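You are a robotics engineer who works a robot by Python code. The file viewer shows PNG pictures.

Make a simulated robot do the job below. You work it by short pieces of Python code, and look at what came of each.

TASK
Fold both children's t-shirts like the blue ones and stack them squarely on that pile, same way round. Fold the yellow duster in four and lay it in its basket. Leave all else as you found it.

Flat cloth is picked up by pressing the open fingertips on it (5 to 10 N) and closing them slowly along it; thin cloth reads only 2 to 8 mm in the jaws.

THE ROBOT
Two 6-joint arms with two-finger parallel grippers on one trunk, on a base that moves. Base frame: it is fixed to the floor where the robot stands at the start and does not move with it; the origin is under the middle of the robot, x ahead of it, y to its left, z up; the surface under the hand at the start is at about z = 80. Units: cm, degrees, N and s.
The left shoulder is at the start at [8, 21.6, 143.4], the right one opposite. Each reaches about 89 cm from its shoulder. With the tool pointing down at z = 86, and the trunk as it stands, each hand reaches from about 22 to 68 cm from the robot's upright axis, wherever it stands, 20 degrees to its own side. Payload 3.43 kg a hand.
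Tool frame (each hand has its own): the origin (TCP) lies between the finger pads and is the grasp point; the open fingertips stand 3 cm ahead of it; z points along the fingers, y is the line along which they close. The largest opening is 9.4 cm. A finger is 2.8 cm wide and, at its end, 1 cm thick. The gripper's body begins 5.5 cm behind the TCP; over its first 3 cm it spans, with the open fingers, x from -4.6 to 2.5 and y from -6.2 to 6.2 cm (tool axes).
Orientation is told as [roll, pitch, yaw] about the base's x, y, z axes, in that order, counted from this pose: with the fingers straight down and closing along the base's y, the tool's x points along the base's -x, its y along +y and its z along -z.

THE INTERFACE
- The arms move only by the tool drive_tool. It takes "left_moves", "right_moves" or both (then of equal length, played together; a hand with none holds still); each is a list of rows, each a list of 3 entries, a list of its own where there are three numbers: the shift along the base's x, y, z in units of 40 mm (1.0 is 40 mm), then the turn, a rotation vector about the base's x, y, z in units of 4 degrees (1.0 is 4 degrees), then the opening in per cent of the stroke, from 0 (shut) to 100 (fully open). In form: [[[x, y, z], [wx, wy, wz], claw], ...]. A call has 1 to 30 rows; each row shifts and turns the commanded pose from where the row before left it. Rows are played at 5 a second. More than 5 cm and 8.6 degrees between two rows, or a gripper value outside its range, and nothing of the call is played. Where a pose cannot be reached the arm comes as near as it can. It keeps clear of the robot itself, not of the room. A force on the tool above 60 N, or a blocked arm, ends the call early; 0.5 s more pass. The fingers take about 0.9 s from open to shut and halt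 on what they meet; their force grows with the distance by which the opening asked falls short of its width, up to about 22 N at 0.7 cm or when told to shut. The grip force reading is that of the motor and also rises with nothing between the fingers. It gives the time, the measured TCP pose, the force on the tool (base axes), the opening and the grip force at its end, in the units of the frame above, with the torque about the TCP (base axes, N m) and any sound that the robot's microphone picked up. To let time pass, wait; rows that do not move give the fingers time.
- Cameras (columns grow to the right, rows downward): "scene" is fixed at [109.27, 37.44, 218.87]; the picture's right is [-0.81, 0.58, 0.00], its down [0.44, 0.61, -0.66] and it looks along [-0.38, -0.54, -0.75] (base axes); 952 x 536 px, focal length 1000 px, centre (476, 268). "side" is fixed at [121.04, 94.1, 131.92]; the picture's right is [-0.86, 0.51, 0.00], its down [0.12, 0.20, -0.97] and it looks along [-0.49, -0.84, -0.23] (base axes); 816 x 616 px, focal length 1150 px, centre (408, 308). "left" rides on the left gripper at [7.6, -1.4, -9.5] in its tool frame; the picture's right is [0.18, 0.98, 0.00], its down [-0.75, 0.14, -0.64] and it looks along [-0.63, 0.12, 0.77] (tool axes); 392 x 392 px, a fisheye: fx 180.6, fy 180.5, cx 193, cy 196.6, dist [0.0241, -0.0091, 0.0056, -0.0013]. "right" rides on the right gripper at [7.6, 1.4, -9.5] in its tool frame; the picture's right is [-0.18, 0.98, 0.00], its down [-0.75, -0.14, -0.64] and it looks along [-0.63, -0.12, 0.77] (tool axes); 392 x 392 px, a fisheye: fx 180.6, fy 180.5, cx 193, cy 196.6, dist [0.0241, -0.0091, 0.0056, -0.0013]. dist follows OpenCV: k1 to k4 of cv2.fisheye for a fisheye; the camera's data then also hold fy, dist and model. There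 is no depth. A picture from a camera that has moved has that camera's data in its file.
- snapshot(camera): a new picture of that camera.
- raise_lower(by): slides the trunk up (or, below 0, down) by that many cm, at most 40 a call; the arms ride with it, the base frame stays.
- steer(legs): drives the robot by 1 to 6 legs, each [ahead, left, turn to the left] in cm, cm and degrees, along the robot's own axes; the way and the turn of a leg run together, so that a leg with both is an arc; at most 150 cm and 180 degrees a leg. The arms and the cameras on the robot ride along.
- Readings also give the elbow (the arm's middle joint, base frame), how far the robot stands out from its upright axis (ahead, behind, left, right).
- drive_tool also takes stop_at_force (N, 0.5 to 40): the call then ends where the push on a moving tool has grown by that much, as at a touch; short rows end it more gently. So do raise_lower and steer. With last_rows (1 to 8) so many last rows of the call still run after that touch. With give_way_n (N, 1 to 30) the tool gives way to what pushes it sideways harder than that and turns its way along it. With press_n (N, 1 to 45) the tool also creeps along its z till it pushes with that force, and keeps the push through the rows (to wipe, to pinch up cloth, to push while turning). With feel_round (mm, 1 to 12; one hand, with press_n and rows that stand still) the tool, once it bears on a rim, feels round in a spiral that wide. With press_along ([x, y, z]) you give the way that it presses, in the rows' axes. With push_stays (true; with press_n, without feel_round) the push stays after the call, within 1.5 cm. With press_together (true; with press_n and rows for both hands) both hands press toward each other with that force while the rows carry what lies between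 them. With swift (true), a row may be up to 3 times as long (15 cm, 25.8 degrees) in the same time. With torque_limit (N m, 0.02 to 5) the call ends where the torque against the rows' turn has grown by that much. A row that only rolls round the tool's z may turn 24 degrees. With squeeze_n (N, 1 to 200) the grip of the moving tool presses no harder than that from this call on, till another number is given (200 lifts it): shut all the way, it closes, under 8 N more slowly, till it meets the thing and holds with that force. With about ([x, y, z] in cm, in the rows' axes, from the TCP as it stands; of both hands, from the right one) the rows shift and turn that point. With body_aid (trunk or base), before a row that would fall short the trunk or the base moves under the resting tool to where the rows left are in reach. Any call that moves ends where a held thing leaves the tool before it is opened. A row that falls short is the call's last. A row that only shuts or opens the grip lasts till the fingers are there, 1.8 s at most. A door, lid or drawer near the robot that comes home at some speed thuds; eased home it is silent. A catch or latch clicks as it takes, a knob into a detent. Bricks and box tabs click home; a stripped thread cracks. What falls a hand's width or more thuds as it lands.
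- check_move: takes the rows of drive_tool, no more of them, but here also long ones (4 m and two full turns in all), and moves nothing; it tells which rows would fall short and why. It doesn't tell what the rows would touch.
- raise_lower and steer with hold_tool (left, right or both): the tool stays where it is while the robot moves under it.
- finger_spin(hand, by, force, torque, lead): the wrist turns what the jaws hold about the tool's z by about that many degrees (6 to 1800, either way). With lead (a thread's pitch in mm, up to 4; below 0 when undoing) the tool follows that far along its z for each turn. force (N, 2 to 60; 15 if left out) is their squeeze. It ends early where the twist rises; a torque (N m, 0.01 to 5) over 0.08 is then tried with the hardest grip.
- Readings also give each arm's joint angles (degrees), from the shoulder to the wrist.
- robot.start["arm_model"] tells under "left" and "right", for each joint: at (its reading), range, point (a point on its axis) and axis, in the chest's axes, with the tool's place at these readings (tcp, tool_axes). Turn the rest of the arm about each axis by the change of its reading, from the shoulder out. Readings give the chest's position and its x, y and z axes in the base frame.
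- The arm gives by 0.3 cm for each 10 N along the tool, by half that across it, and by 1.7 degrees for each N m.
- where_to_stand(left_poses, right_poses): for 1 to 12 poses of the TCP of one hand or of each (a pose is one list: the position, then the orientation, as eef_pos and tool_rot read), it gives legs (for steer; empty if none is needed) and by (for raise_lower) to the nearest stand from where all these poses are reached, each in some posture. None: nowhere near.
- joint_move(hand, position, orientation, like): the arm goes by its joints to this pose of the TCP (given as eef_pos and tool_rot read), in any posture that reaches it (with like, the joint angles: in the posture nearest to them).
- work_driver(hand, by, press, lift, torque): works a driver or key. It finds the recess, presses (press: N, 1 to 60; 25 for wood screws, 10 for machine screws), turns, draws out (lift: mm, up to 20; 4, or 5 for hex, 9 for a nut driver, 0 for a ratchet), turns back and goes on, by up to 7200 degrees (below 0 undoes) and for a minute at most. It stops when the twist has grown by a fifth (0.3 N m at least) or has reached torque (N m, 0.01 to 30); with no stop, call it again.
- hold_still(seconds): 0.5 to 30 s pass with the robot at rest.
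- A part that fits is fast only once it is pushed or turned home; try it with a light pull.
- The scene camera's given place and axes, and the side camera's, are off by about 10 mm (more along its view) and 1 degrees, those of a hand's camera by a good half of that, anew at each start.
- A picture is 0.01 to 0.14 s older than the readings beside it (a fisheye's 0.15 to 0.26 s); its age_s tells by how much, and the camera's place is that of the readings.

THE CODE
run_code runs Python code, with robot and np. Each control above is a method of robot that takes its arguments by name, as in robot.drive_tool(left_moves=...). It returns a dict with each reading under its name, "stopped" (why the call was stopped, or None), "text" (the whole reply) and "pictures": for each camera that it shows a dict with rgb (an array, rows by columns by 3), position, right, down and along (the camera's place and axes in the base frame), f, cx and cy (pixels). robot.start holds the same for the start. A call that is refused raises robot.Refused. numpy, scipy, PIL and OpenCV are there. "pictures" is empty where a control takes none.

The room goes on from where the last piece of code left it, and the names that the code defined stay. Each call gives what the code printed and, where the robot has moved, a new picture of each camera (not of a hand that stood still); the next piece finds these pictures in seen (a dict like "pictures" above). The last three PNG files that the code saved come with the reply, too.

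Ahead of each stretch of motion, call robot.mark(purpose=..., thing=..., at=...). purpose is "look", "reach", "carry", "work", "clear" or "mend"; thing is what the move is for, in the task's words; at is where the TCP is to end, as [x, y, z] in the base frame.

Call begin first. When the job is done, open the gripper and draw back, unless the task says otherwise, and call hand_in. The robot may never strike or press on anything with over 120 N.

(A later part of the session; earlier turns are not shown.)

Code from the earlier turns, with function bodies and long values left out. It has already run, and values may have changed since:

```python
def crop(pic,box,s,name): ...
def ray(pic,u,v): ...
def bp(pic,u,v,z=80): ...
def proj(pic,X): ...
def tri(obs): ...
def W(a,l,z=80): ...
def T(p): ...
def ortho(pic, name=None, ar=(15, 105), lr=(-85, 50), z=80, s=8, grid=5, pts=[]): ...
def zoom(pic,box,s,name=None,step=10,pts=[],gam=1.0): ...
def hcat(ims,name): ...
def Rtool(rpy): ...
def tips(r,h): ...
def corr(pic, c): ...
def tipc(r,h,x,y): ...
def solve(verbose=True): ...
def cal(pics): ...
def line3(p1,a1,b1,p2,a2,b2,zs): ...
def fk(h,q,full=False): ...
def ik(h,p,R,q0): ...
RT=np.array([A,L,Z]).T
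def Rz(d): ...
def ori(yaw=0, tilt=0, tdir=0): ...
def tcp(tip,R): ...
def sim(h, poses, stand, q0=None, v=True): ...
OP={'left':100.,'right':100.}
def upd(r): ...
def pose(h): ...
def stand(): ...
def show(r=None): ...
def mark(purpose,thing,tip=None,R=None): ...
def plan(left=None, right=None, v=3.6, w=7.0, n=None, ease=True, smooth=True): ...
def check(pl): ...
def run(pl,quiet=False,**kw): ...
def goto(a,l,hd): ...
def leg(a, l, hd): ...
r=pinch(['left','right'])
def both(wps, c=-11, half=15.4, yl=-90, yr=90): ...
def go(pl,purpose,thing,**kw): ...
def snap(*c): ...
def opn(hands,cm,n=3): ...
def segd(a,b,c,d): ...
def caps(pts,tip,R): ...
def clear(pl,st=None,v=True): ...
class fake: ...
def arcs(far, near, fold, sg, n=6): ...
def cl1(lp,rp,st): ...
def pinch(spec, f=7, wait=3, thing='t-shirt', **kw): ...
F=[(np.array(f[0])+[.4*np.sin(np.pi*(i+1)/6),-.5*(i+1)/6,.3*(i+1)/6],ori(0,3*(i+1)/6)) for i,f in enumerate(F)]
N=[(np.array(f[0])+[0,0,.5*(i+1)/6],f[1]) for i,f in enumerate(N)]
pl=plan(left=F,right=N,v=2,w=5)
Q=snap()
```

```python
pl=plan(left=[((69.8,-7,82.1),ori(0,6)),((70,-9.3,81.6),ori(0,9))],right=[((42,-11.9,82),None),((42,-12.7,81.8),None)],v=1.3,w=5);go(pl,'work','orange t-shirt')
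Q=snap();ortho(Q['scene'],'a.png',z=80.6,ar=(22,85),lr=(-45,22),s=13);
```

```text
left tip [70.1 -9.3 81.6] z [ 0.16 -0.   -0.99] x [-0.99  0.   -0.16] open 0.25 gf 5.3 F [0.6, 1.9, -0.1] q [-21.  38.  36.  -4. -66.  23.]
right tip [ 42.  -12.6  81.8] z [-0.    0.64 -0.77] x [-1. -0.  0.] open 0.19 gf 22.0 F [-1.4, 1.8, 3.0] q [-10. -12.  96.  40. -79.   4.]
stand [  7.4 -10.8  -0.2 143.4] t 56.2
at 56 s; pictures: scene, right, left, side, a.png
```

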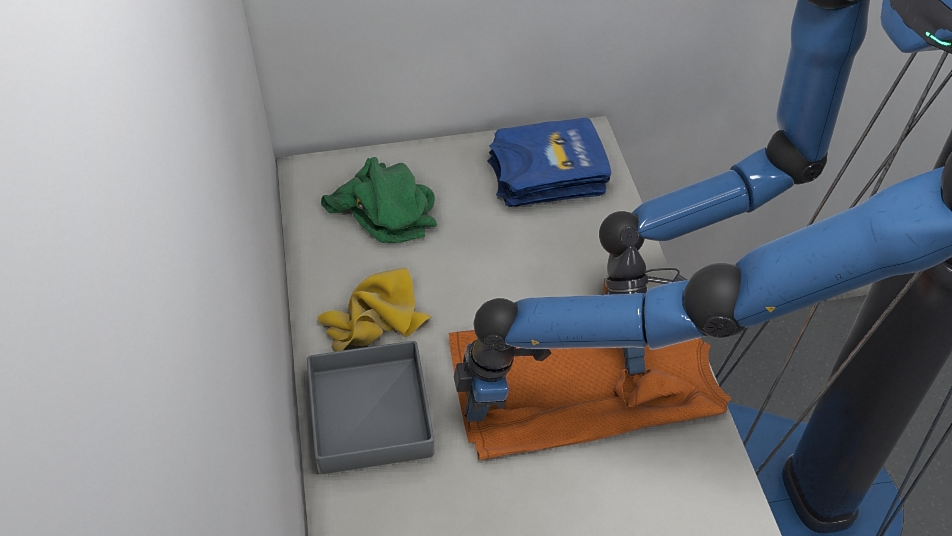

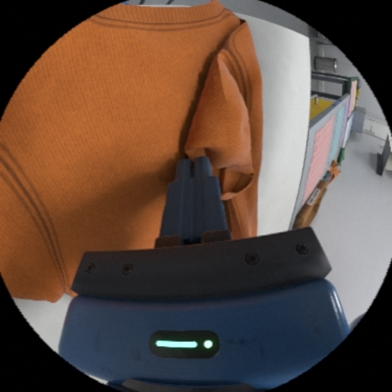

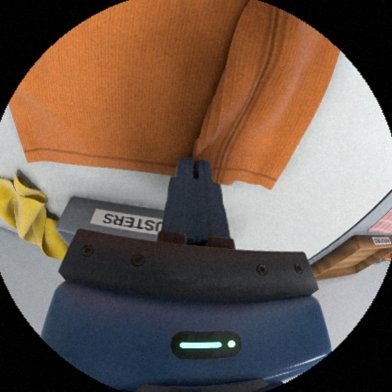

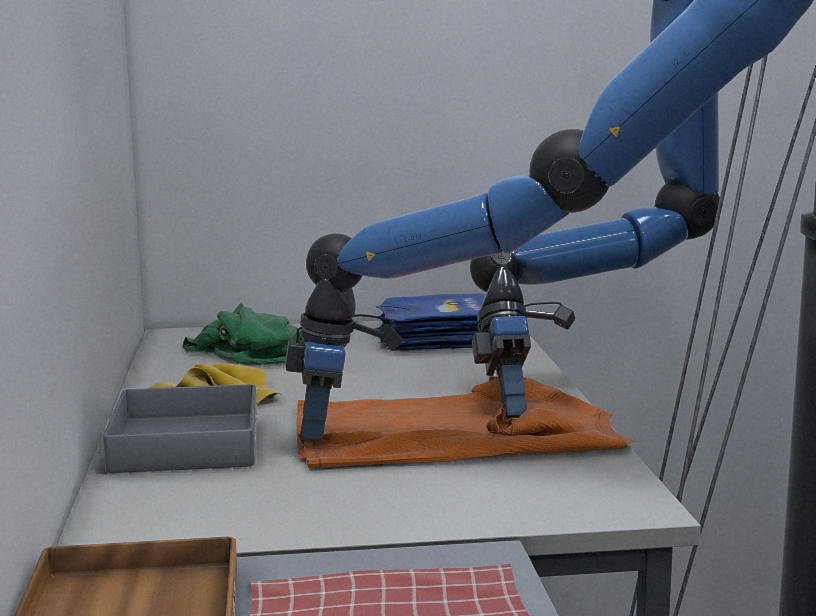

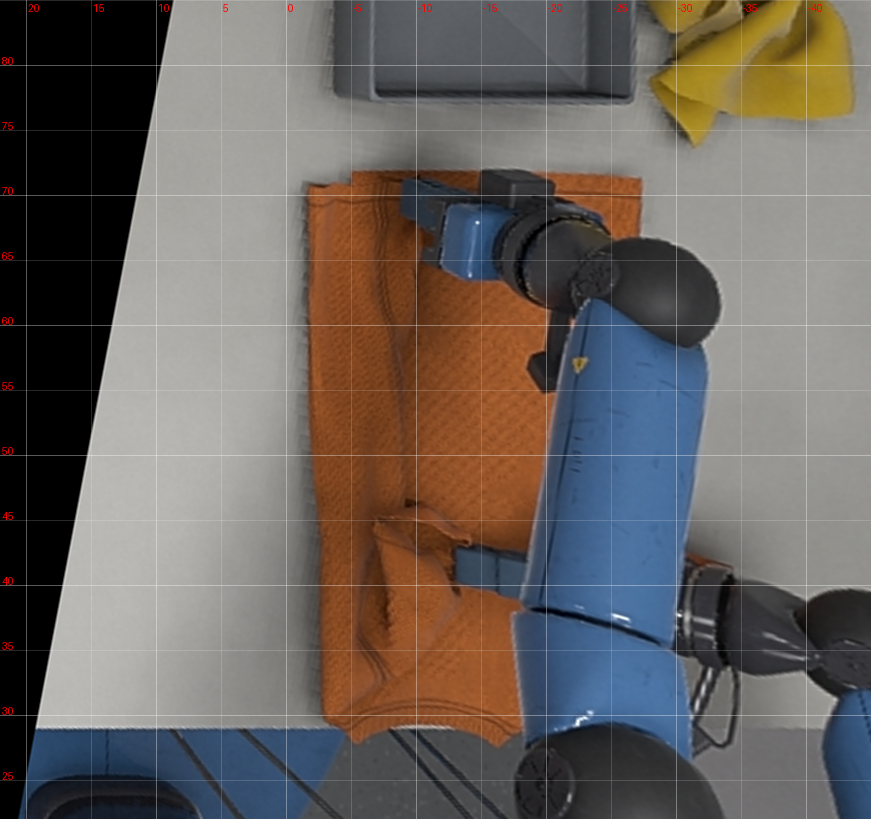

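```python
pl=plan(left=[((70,-9.9,81.7),None,2.4),((70,-10.8,81.9),ori(0,11),3),((69,-11,87),ori(0,10),3)],right=[((42,-13,82.5),None,2.4),((42,-14,83),ori(0,35,90),3),((42,-13,88),ori(0,15,90),3)],v=1.2,w=5);go(pl,'clear','orange t-shirt')
Q=snap();ortho(Q['scene'],'a.png',z=80.6,ar=(22,85),lr=(-45,22),s=13);
```

```text
left tip [ 68.9 -11.   87. ] z [ 0.18  0.   -0.98] x [-0.98  0.   -0.18] open 2.94 gf 0.0 F [1.4, -0.1, -1.4] q [-24.  32.  57.  -4. -80.  24.]
right tip [ 42.  -13.1  88.1] z [ 0.    0.26 -0.96] x [-1.  0. -0.] open 3.01 gf 0.1 F [-1.1, 0.6, 0.7] q [-26.  -9. 112.  14. -96.  29.]
stand [  7.4 -10.8  -0.2 143.4] t 58.4
at 58 s; pictures: scene, right, left, side, a.png
```

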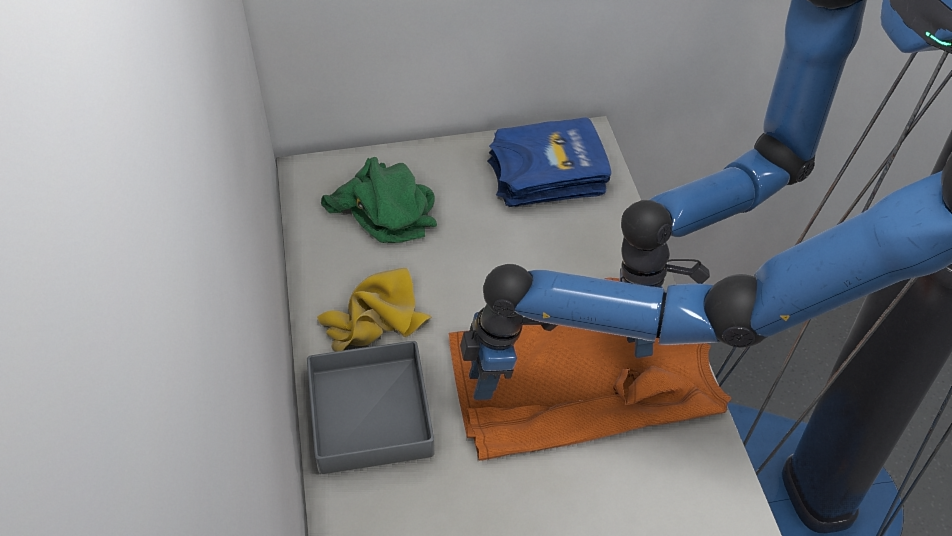

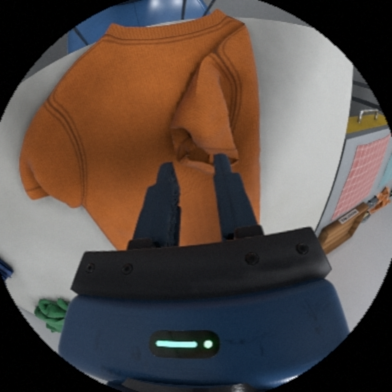

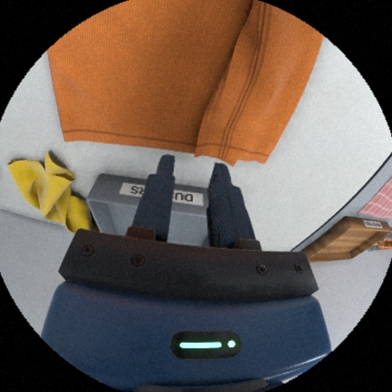

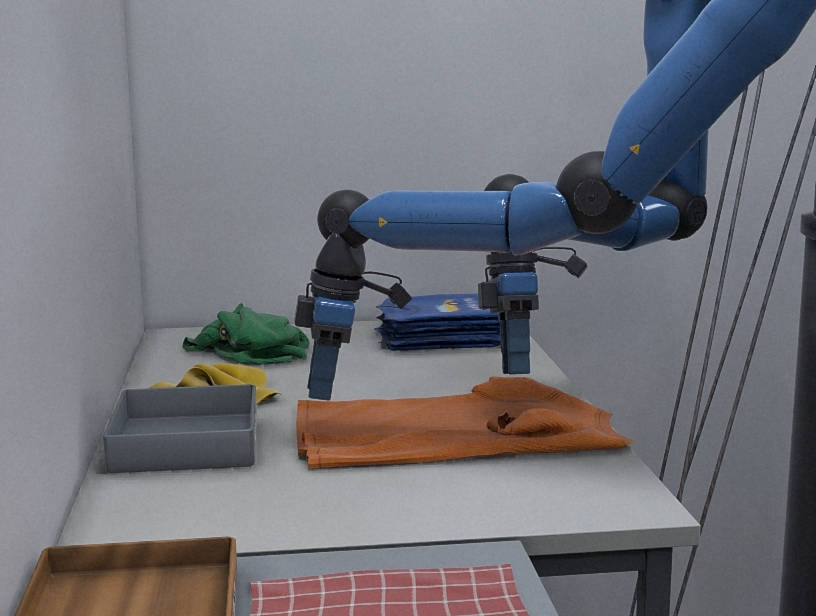

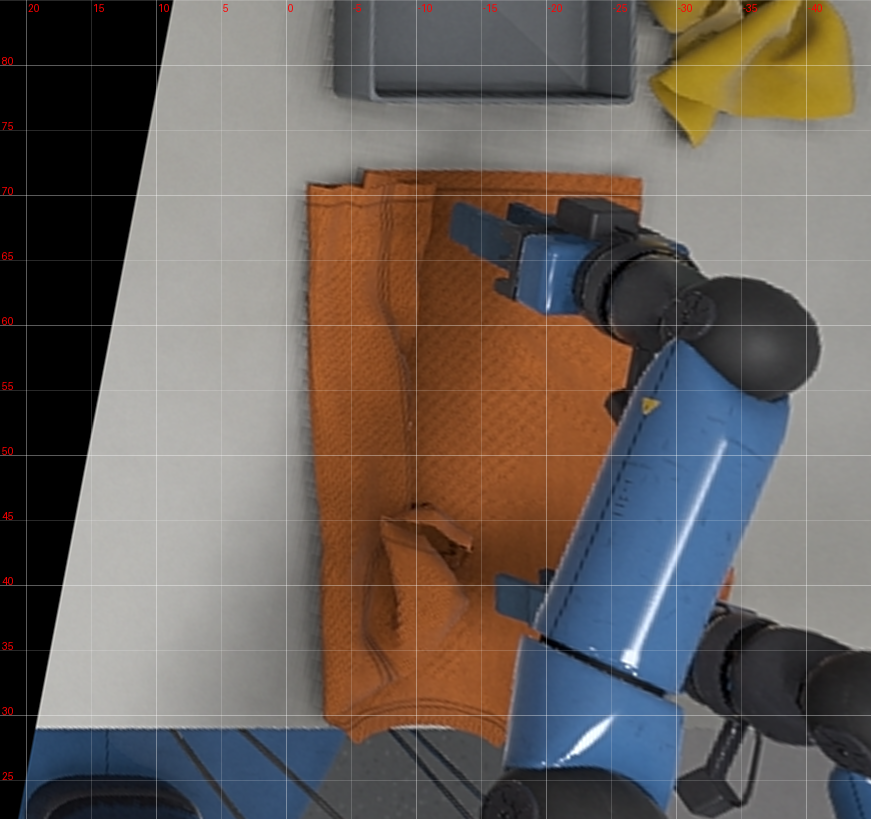

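```python
pl=plan(left=[((55,-6,87),ori(-8,6),1),((44.5,-3.3,84),ori(-15,8,-100),0),((43.3,-3.8,81.35),ori(-15,10,-105),0)],right=[((41,-21,88),ori(0,8,90),3),((40,-24.5,89),ori(0,3,90),2.8),((39.5,-25.3,89.4),ori(0,3,90),2.8)],v=3.2)
clear(pl);go(pl,'mend','orange t-shirt',quiet=True)
pl=plan(left=[((41.5,-10,81.3),None),((39.6,-16.5,81.1),None)],v=1.4);clear(pl);go(pl,'mend','orange t-shirt')
Q=snap('scene','side','right');ortho(Q['scene'],'a.png',z=80.6,ar=(22,85),lr=(-45,22),s=13);ortho(Q['right'],'b.png',z=80.6,ar=(25,55),lr=(-42,-10),s=24);
```

```text
clear [8, 9, 8, 7, 7, 8, 8, 8, 8, 9, 10, 11]
left err max 0.0 dq max [1. 5. 8. 3. 4. 3.] end q [-20.  -8. 100.  10. -91.   5.]
right err max 0.0 dq max [2. 1. 1. 1. 1. 2.] end q [ -14.  -16.  122.    3. -105.   14.]
clear [11, 11, 10, 8, 7, 6, 5, 4, 3, 2, 1, 1]
left err max 0.0 dq max [3. 1. 1. 0. 0. 2.] end q [-43.  -2.  93.   9. -87.  28.]
right err max 0.0 dq max [0. 0. 0. 0. 0. 0.] end q [ -14.  -16.  122.    3. -106.   14.]
left tip [ 39.6 -16.5  81.2] z [-0.05 -0.17 -0.99] x [-0.97  0.26  0.  ] open 0.0 gf 16.9 F [1.0, 0.6, 1.3] q [-43.  -2.  94.   9. -87.  28.]
right tip [ 39.5 -25.3  89.3] z [-0.01  0.05 -1.  ] x [-1.   -0.    0.01] open 3.01 gf 0.0 F [-1.0, 1.3, 0.0] q [ -14.  -16.  122.    3. -106.   14.]
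stand [  7.4 -10.8  -0.2 143.4] t 63.8
at 64 s; pictures: scene, right, left, side, a.png, b.png
```

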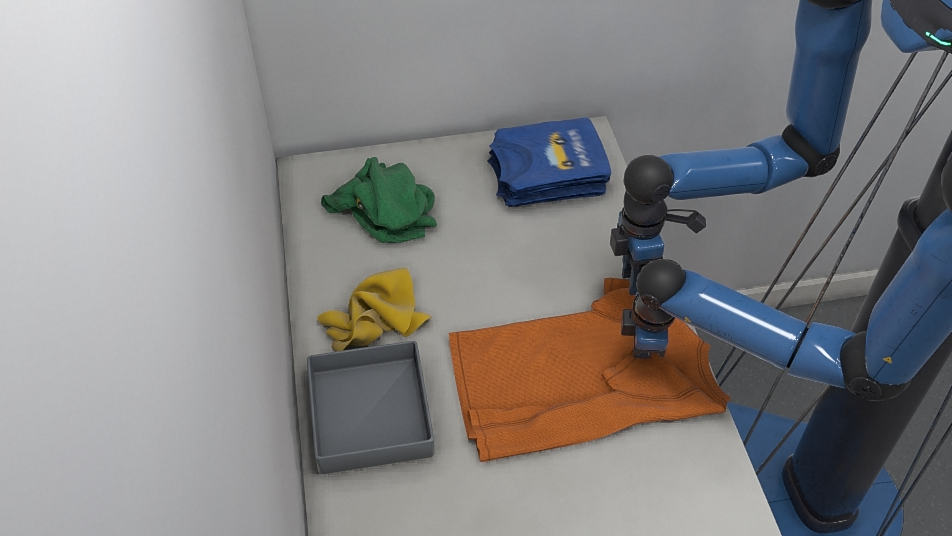

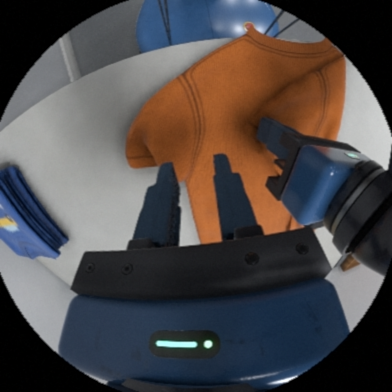

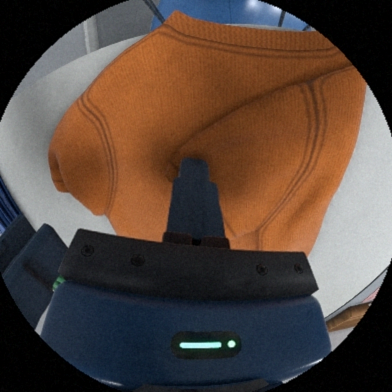

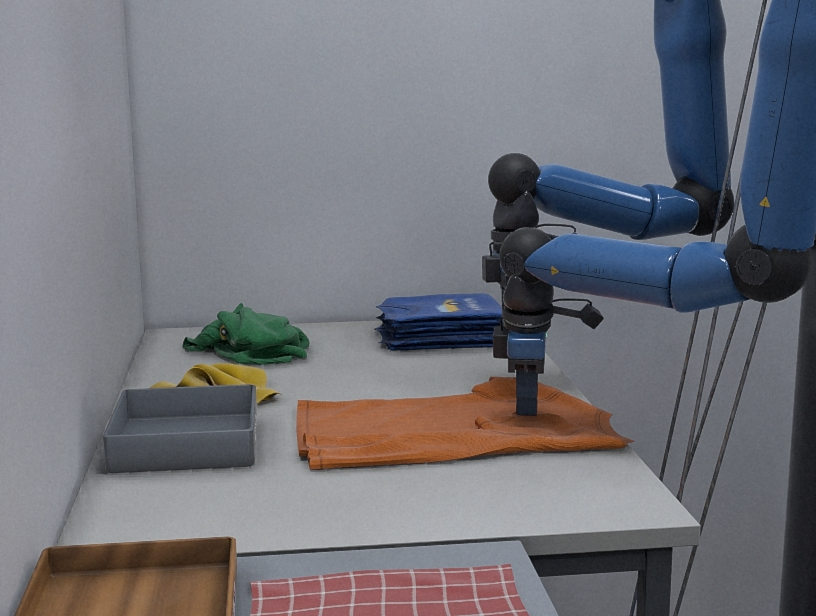

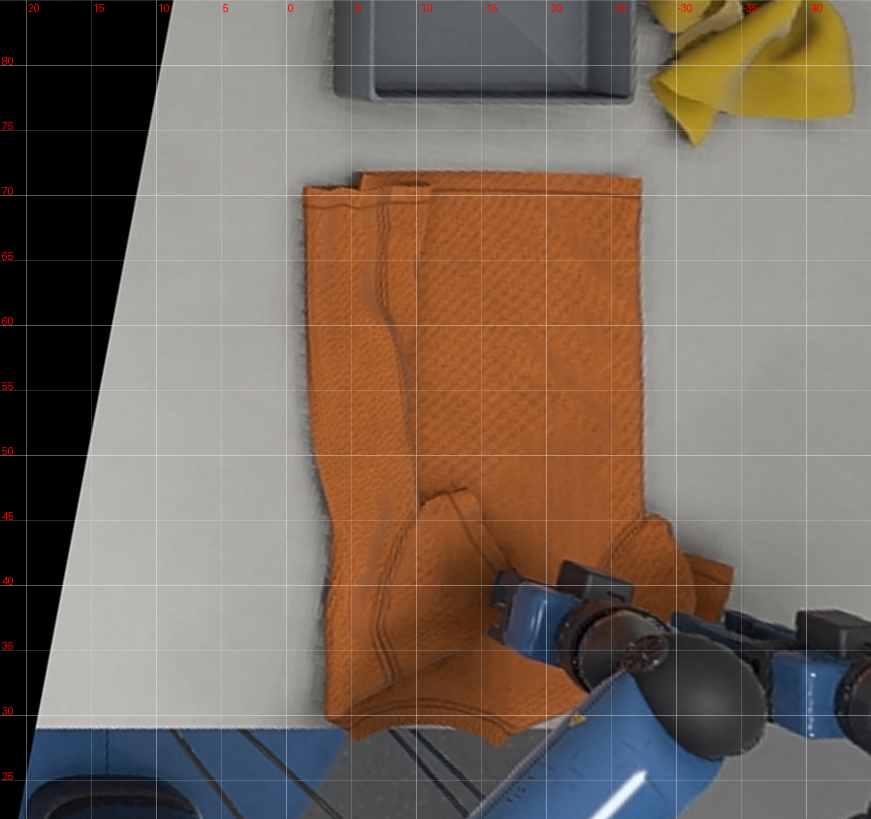

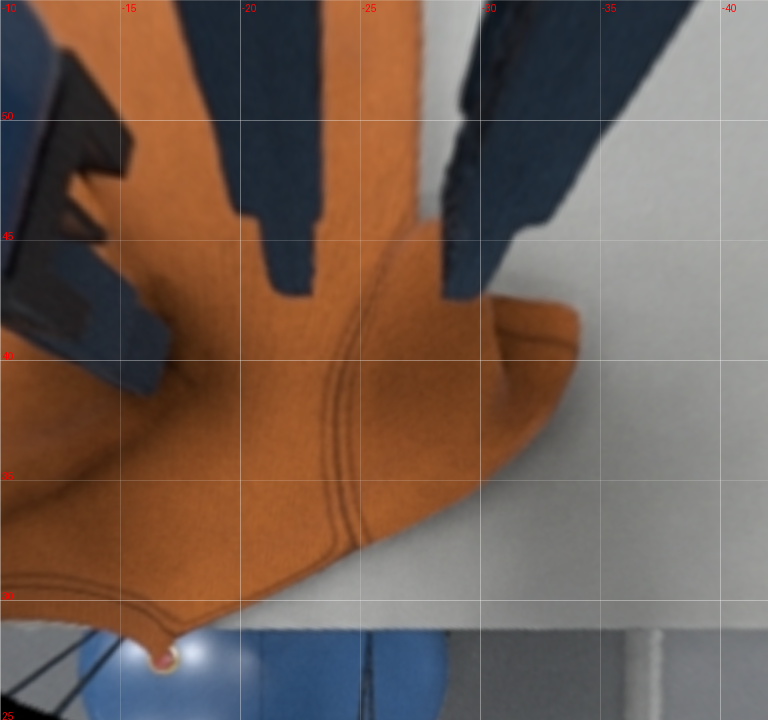

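```python
s=stand();dl=-19-s[1];print(dl)
pl=plan(left=[((43,-14,86),ori(-10,5,-60),1),((60,-16,90),ori(0,2,0),3.2),((69.4,-26.2-dl,89.6),ori(0,3,90),3.2)],right=[((40,-25.2,89.6),None,3),((40.3,-25,89.6),None,3),((40.4,-33-dl,89.6),ori(0,3,90),3)])
clear(pl);go(pl,'reach','orange t-shirt',quiet=True)
mark('reach','orange t-shirt',(69.4,-26.2,82.2))
r=upd(robot.steer(legs=[leg(7.4,-19,0)]));show(r)
r=upd(robot.raise_lower(by=-7.4));show(r)
```

```text
-8.182836076339532
clear [1, 0, 0, -1, 0, 3, 3, 5, 7, 10, 12, 14]
left err max 0.3 dq max [ 2. 11. 22.  3. 11.  1.] end q [-29.  58.  12.  -3. -72.  30.]
right err max 0.0 dq max [0. 0. 0. 0. 0. 0.] end q [ -14.  -15.  121.    3. -106.   15.]
NOT RUN left hand would fall short: row 11 (row 11: the arm is stretched; short by 0.4 cm and 0.0 degrees; the last pose is in reach with the trunk moved by -15.0 cm; with body_aid the robot looks for a place from which the rows are in reach)
Traceback (most recent call last):
  File "code33", line 4, in <module>
    clear(pl);go(pl,'reach','orange t-shirt',quiet=True)
              ~~^^^^^^^^^^^^^^^^^^^^^^^^^^^^^^^^^^^^^^^^
  File "code14", line 6, in go
    if not t['text'].startswith('every row is in reach'): print('NOT RUN',t['text']);raise SystemError('unreachable')
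                                                                                     ^^^^^^^^^^^^^^^^^^^^^^^^^^^^^^^^
SystemError: unreachable
at 64 s; pictures: scene, side
```

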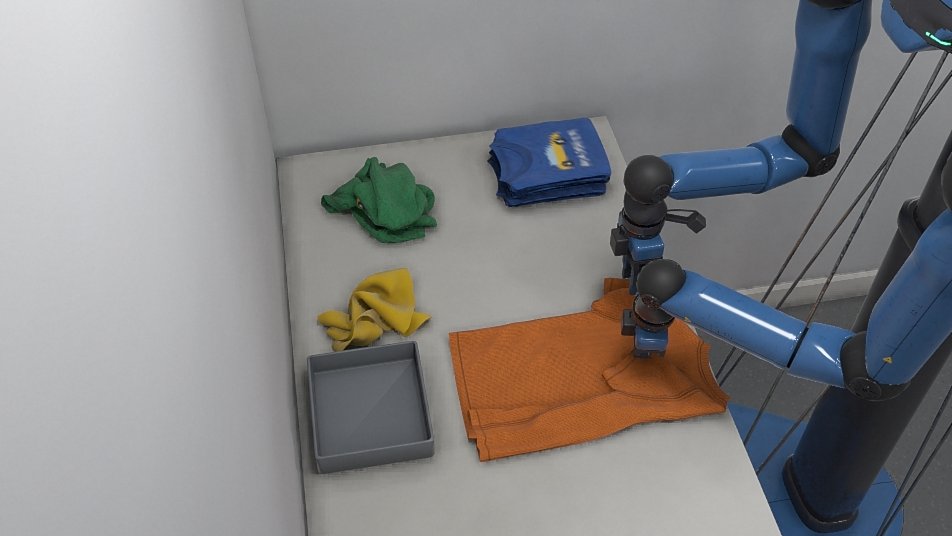

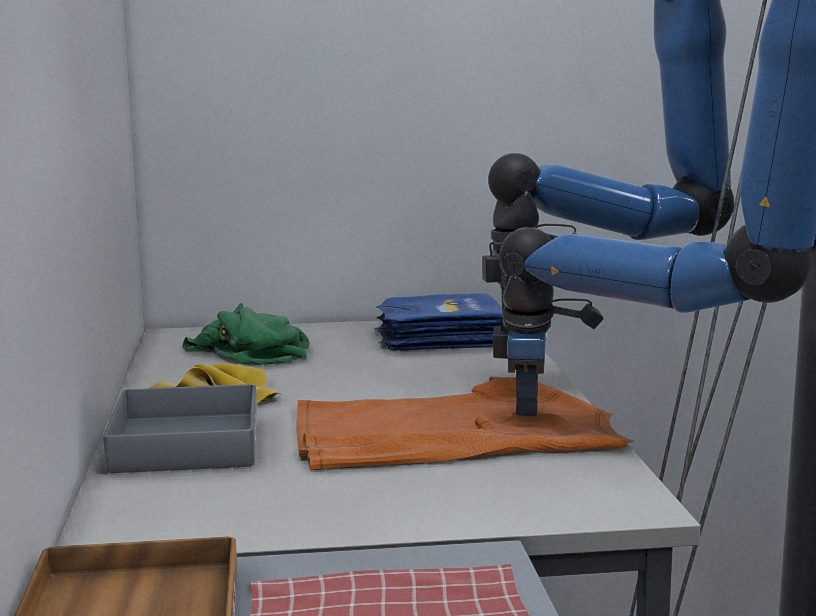

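```python
s=stand();dl=-19-s[1];da=8-s[0];dz=-8.4;off=np.array([da,dl,dz])
Rf=ori(0,5,35)
pl=plan(left=[((44,-13,85.5),ori(-10,5,-60),1),((60,-15,90),ori(0,3,0),3.2),(np.array([69.4,-26.2,82.2])-off,Rf,3.2)],right=[((40,-25.6,90),None,3),((40,-25.3,90.4),None,3),(np.array([40.4,-33,82.4])-off,ori(0,3,90),3)])
clear(pl);go(pl,'reach','orange t-shirt',quiet=True)
mark('reach','orange t-shirt',(69.4,-26.2,82.2))
r=upd(robot.steer(legs=[leg(8,-19,0)]));show(r)
r=upd(robot.raise_lower(by=dz));show(r)
```

```text
clear [1, 1, 1, 1, 2, 4, 4, 6, 8, 10, 11, 12]
left err max 0.0 dq max [ 2.  7. 12.  3.  5.  1.] end q [-30.  46.  39.  -5. -83.  31.]
right err max 0.0 dq max [0. 0. 0. 0. 1. 1.] end q [ -15.  -15.  124.    3. -108.   15.]
left tip [ 69.5 -26.5  90.5] z [ 0.07  0.05 -1.  ] x [-1.    0.   -0.07] open 3.22 gf 0.0 F [0.4, -0.3, -0.1] q [-30.  46.  39.  -5. -83.  30.]
right tip [ 40.5 -33.3  90.7] z [ 0.    0.05 -1.  ] x [-1. -0. -0.] open 3.01 gf 0.2 F [-0.6, 1.8, 0.1] q [ -15.  -15.  124.    3. -108.   16.]
stand [ 8.100e+00 -1.950e+01 -1.000e-01  1.434e+02] t 68.2
left tip [ 69.4 -26.2  82.2] z [ 0.07  0.05 -1.  ] x [-1.    0.   -0.07] open 3.22 gf 0.0 F [0.3, 0.2, 0.3] q [-30.  46.  39.  -5. -83.  30.]
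right tip [ 40.5 -33.   82.4] z [ 0.    0.05 -1.  ] x [-1. -0. -0.] open 3.01 gf 0.1 F [-0.3, 0.8, 1.3] q [ -15.  -15.  124.    3. -108.   16.]
stand [ 8.00e+00 -1.91e+01 -1.00e-01  1.35e+02] t 69.8
at 70 s; pictures: scene, right, left, side
```

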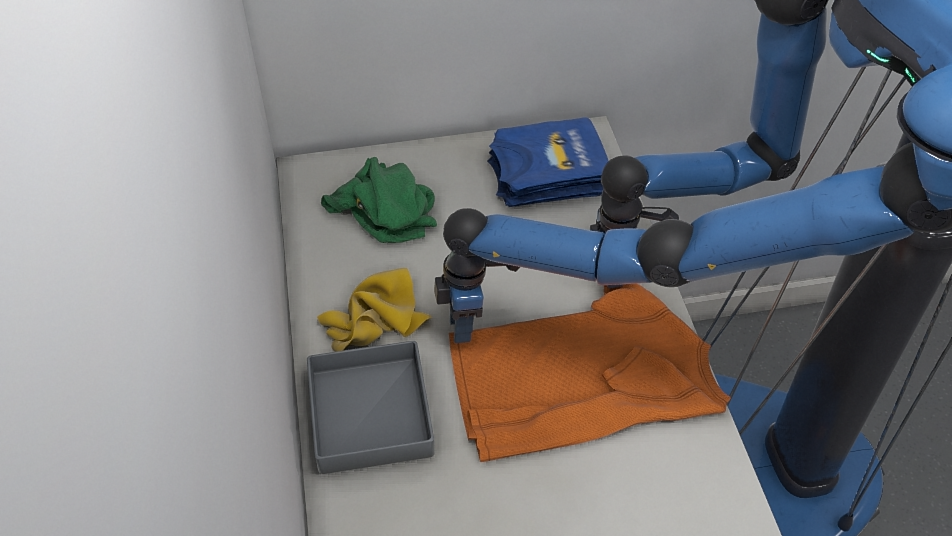

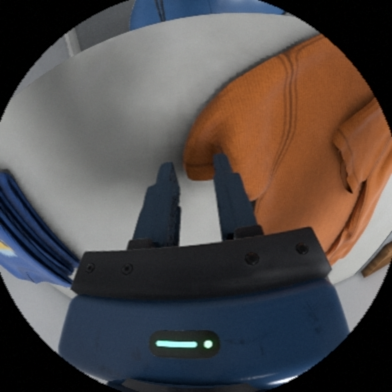

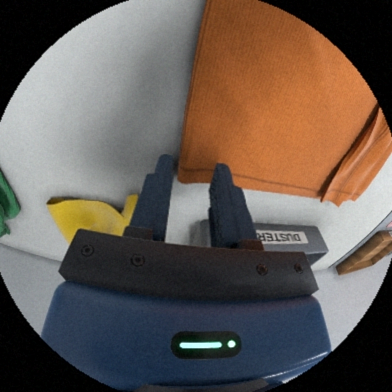

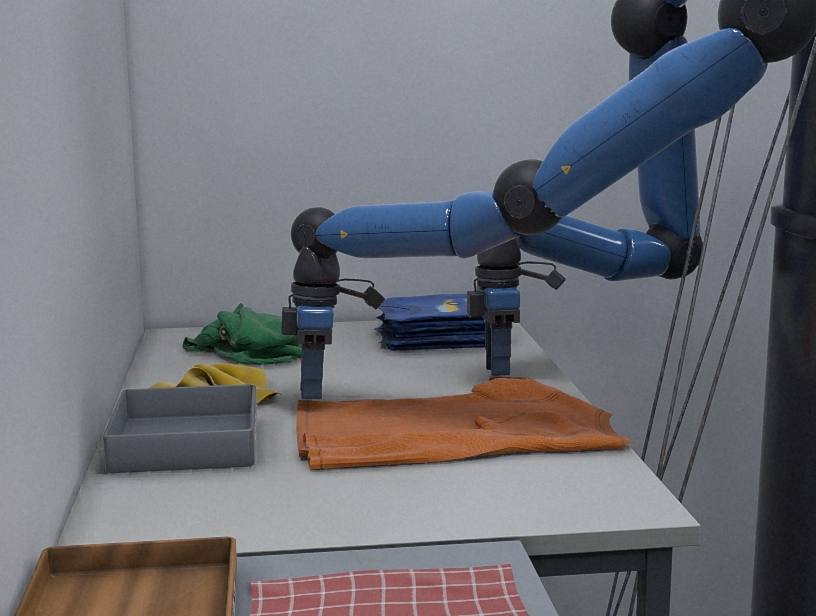

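```python
pinch({'left':((0,0,-1.5),(0,1.3,0)),'right':((-.1,-.2,-1.7),(0,1.2,0))},thing='orange t-shirt');
```

```text
left tip [ 69.5 -25.1  80.3] z [ 0.07  0.05 -1.  ] x [-1.    0.   -0.07] open 0.47 gf 3.4 F [-0.3, -2.0, 6.8] q [-29.  46.  35.  -4. -79.  30.]
right tip [ 40.3 -32.   80.3] z [ 0.01  0.05 -1.  ] x [-1.   -0.   -0.01] open 0.28 gf 6.1 F [-0.9, -0.2, 6.9] q [ -17.  -16.  121.    3. -104.   18.]
stand [ 7.90e+00 -1.91e+01 -1.00e-01  1.35e+02] t 77.4
at 77 s; pictures: scene, right, left, side
```

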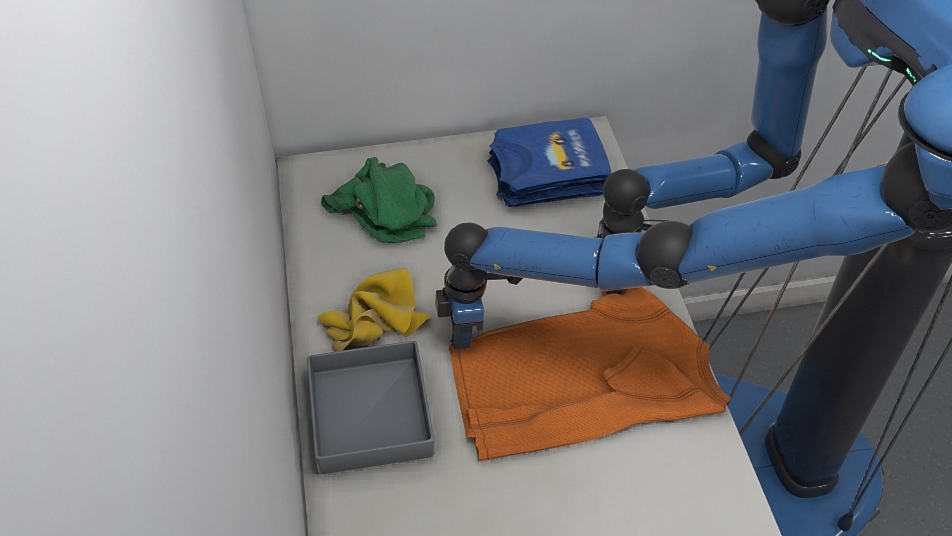

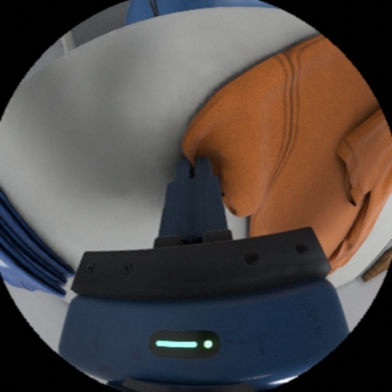

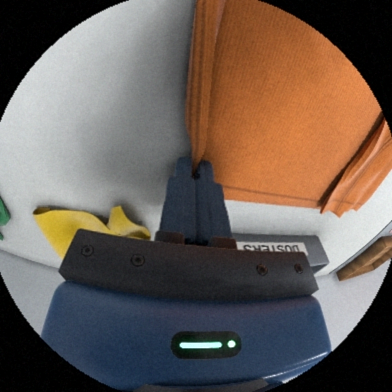

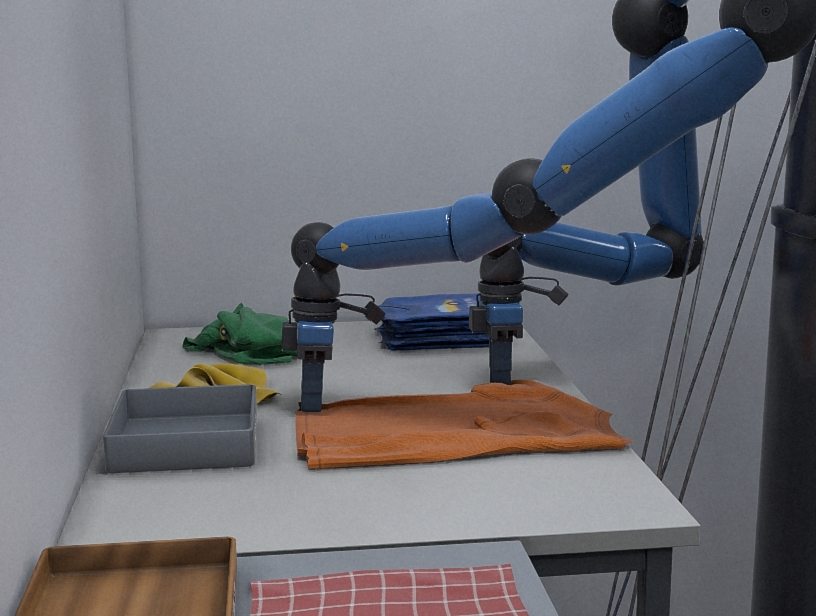

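```python
F=[];N=[];n=6
for i in range(1,n+1):
    s=i/n;th=np.pi*s
    F.append(((69.6,-19.8-5.2*np.cos(th),80.3+1.2*s+4.4*np.sin(th)),ori(0,5,35)))
    N.append(((40.3-.5*s,-20.5-11.5*np.cos(th)+.6*s,80.3+2*s+8.5*np.sin(th)),ori(0,3+34*min(1,s*1.25),90)))
pl=plan(left=F,right=N,v=2.1,w=5);clear(pl);go(pl,'work','orange t-shirt')
Q=snap();ortho(Q['scene'],'a.png',z=80.8,ar=(22,85),lr=(-45,22),s=13);
```

```text
clear [12, 12, 12, 13, 11, 10, 9, 8, 7, 6, 5, 4, 4, 4, 4, 5, 6, 7]
left err max 0.0 dq max [1. 1. 4. 0. 3. 1.] end q [-19.  34.  59.  -4. -90.  19.]
right err max 0.0 dq max [2. 1. 3. 3. 5. 3.] end q [-37.  -9. 110.  29. -78.  37.]
left tip [ 69.5 -14.4  81.1] z [ 0.07  0.06 -1.  ] x [-1.   -0.   -0.07] open 0.25 gf 22.2 F [0.7, 0.4, 1.4] q [-19.  34.  59.  -4. -90.  20.]
right tip [39.8 -8.4 82.1] z [-0.   0.6 -0.8] x [-1. -0.  0.] open 0.28 gf 6.1 F [-2.2, -0.6, 3.0] q [-37.  -9. 109.  29. -78.  37.]
stand [ 8.00e+00 -1.91e+01 -1.00e-01  1.35e+02] t 81.2
at 81 s; pictures: scene, right, left, side, a.png
```

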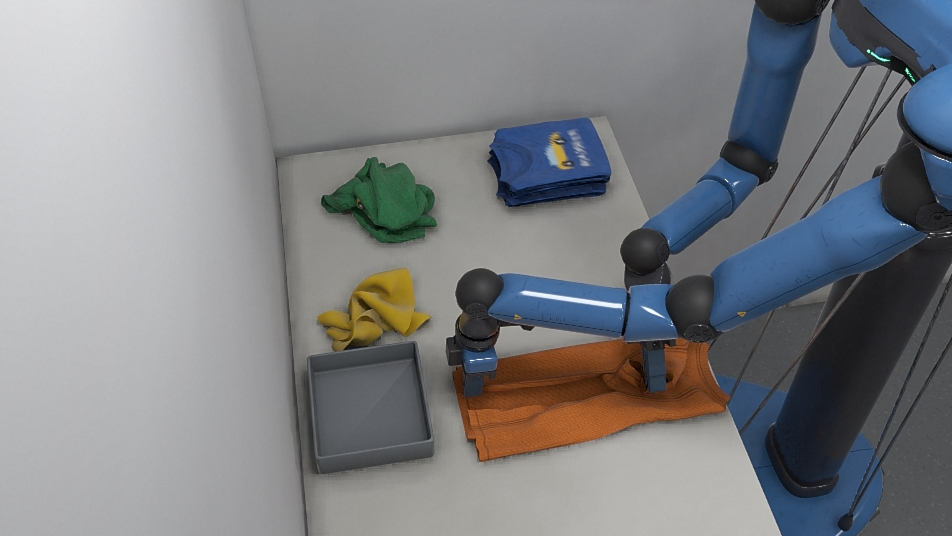

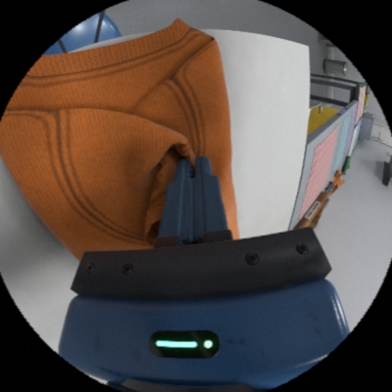

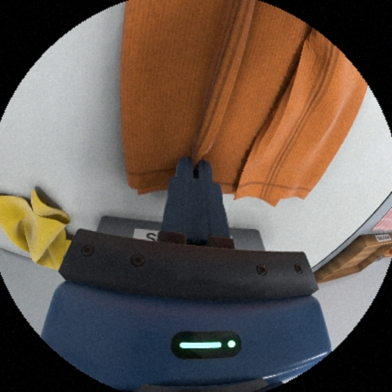

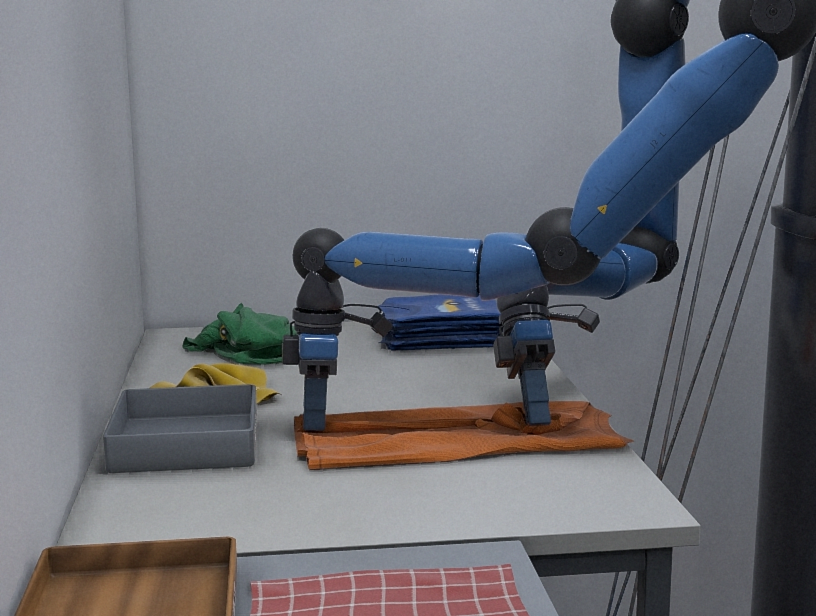

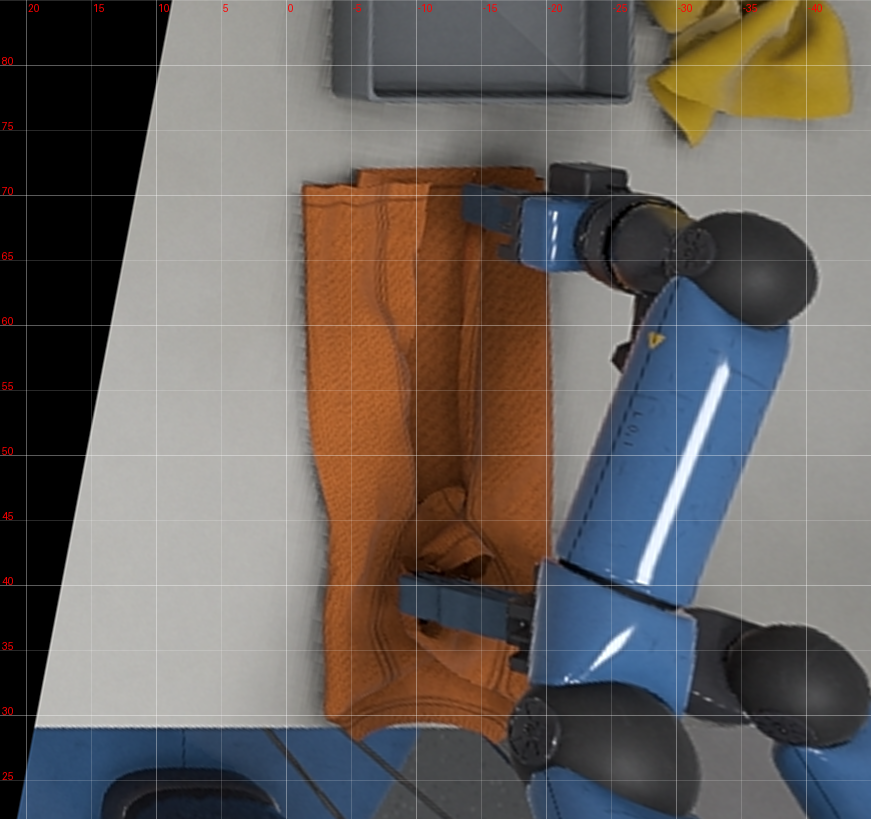

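```python
pl=plan(left=[((69.5,-13.2,81.3),None,0),((69.5,-12.3,81.5),None,2.4),((69.5,-11,81.5),None,3),((66,-8,87),ori(0,5),3)],right=[((39.8,-7.6,82.1),None,0),((39.8,-7.2,82.7),None,2.4),((39.8,-6,82.7),None,3),((41,-12,88),ori(0,20,90),3)],v=1.3,w=5);clear(pl);go(pl,'clear','orange t-shirt')
Q=snap('scene','side','right');ortho(Q['scene'],'a.png',z=80.8,ar=(22,85),lr=(-45,22),s=13);ortho(Q['right'],'b.png',z=81,ar=(25,55),lr=(-28,4),s=24);
```

```text
clear [7, 7, 6, 6, 5, 5, 4, 3, 3, 2, 3, 3]
left err max 0.0 dq max [1. 1. 4. 0. 3. 1.] end q [ -12.   24.   86.   -1. -105.   12.]
right err max 0.0 dq max [1. 1. 3. 2. 5. 2.] end q [ -40.   -2.  119.   16. -104.   45.]
left tip [65.9 -8.  87. ] z [ 0.09  0.   -1.  ] x [-1.    0.   -0.09] open 2.94 gf 0.0 F [1.2, -0.2, 0.8] q [ -12.   24.   86.   -1. -105.   12.]
right tip [ 41.  -12.1  88.1] z [ 0.    0.35 -0.94] x [-1.  0.  0.] open 2.98 gf 0.0 F [-1.1, 1.1, 1.7] q [ -39.   -2.  120.   16. -104.   45.]
stand [ 8.00e+00 -1.91e+01 -1.00e-01  1.35e+02] t 83.8
at 84 s; pictures: scene, right, left, side, a.png, b.png
```

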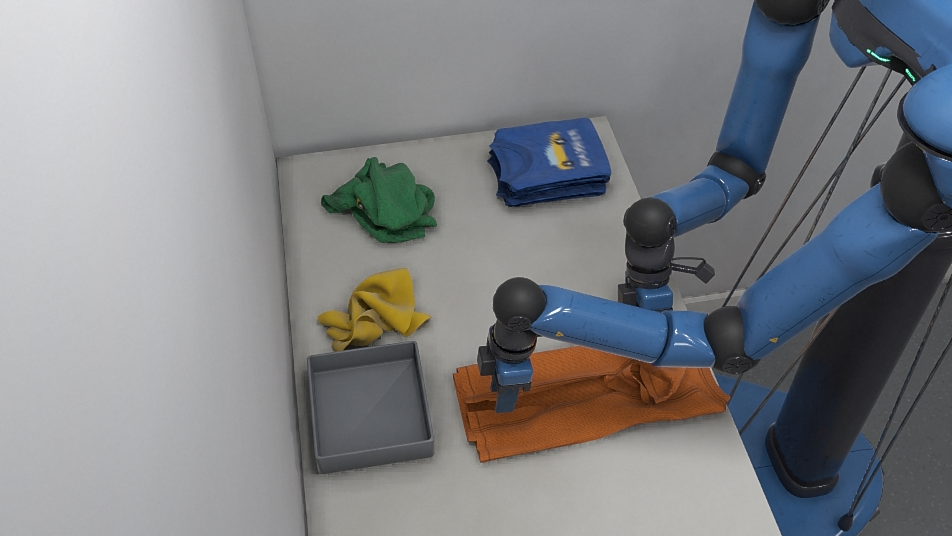

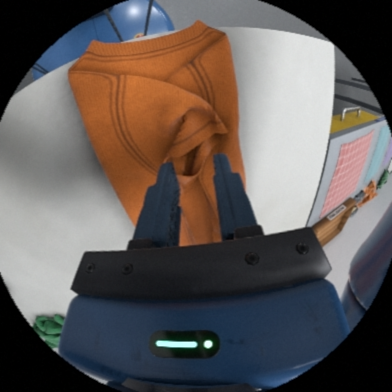

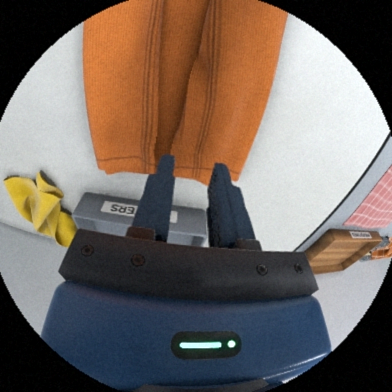

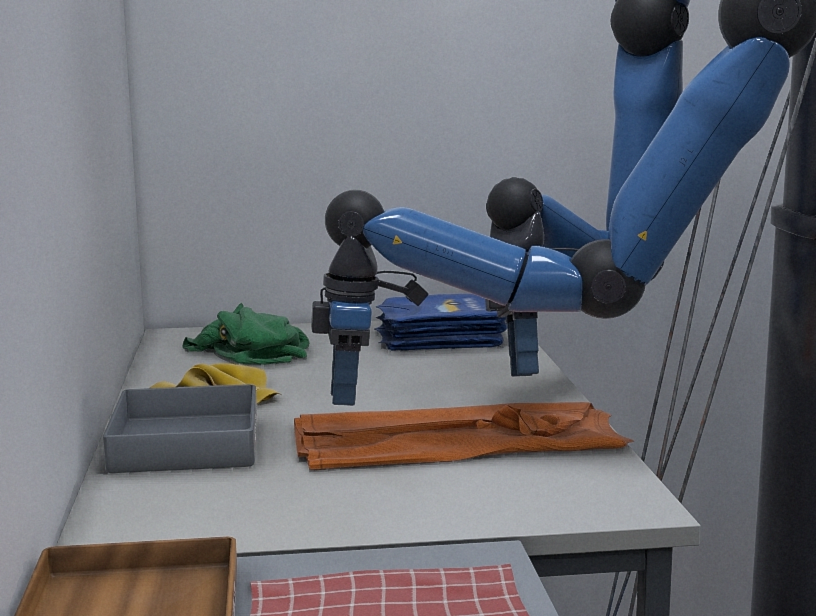

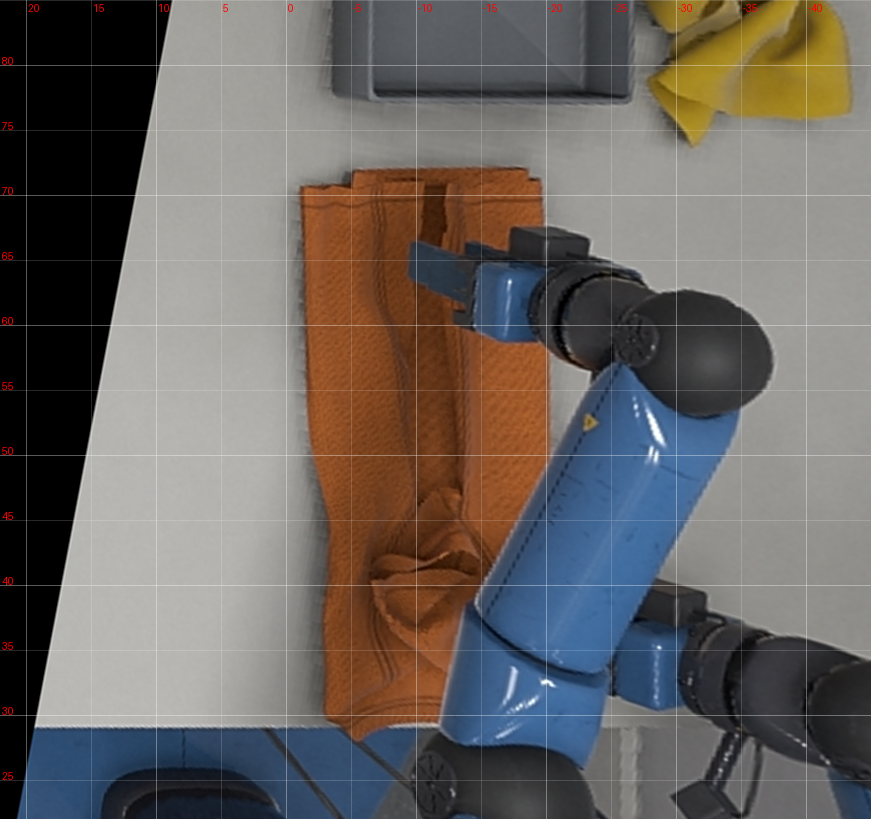

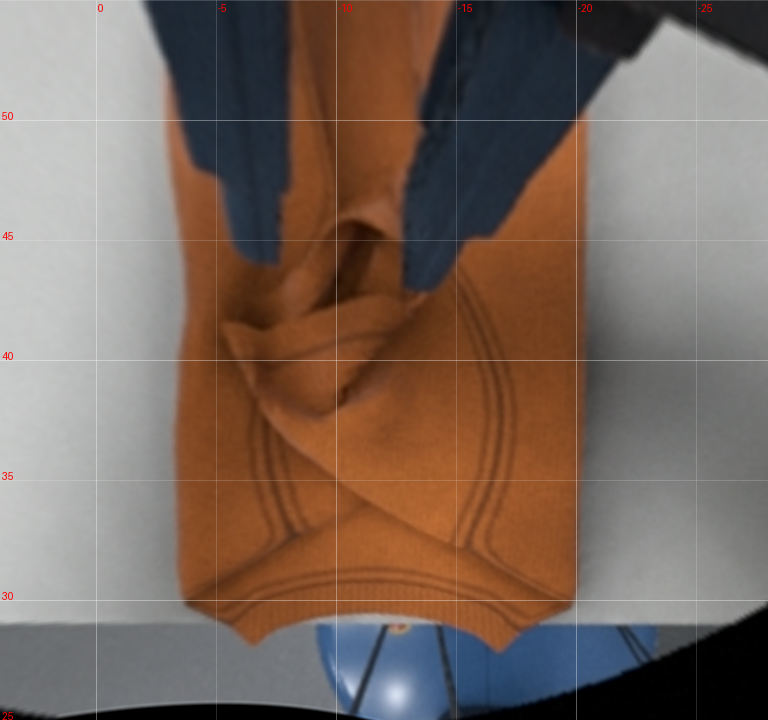

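```python
lw=[((54,1,87),ori(-25,3),3.4),((46,4,86),ori(-45,3),3.8)]
rw=[((39.7,-16.5,85),ori(-15,14,70),0),((39.5,-17,81.8),ori(-25,12,65),0)]
pl=plan(left=lw,right=rw,v=3);clear(pl);go(pl,'mend','orange t-shirt',quiet=True)
pl=plan(left=[((38,5,85),ori(-70,3),3.8),((33,4,84.5),ori(-85,3),3.8)],right=[((42,-12,81.8),None),((44.5,-7,81.7),None)],v=1.6,w=6);clear(pl);go(pl,'mend','orange t-shirt',quiet=True)
pl=plan(left=[((32,2,84),ori(-90,3)),((30.6,-2.5,83.3),None),((30.4,-4.6,82.2),None)],right=[((43,-11,86),ori(0,8,60),1),((34,-17.5,85),ori(65,3),3.8),((30.4,-18.3,82.2),ori(90,3),3.8)],v=3);clear(pl);check(pl)
Q=snap();ortho(Q['scene'],'a.png',z=80.8,ar=(22,85),lr=(-45,22),s=13);
```

```text
clear [3, 4, 5, 7, 9, 10, 11, 10, 10, 10, 10]
left err max 0.0 dq max [2. 4. 5. 0. 2. 8.] end q [   3.   -8.  124.    0. -113.  -48.]
right err max 0.0 dq max [1. 2. 1. 2. 1. 3.] end q [-42. -10. 117.   5. -96.  68.]
clear [10, 10, 10, 9, 9, 9, 8, 7, 6, 5, 4, 3]
left err max 0.0 dq max [1. 2. 2. 0. 1. 5.] end q [   6.  -31.  138.    0. -104.  -91.]
right err max 0.0 dq max [1. 2. 3. 0. 1. 1.] end q [-48.   7.  99.   4. -95.  73.]
clear [3, 4, 5, 6, 6, 5, 5, 5, 4, 4, 4, 4, 4, 4, 4, 4, 4, 4, 4, 4]
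left err max 0.0 dq max [2. 1. 1. 0. 1. 2.] end q [-28. -34. 135.  -1. -99. -62.]
right err max 0.0 dq max [2. 2. 3. 1. 4. 7.] end q [ -60.  -14.  123.   -3. -107.  -31.]
19 rows: every row is in reach
at 89 s; pictures: scene, right, left, side, a.png
```

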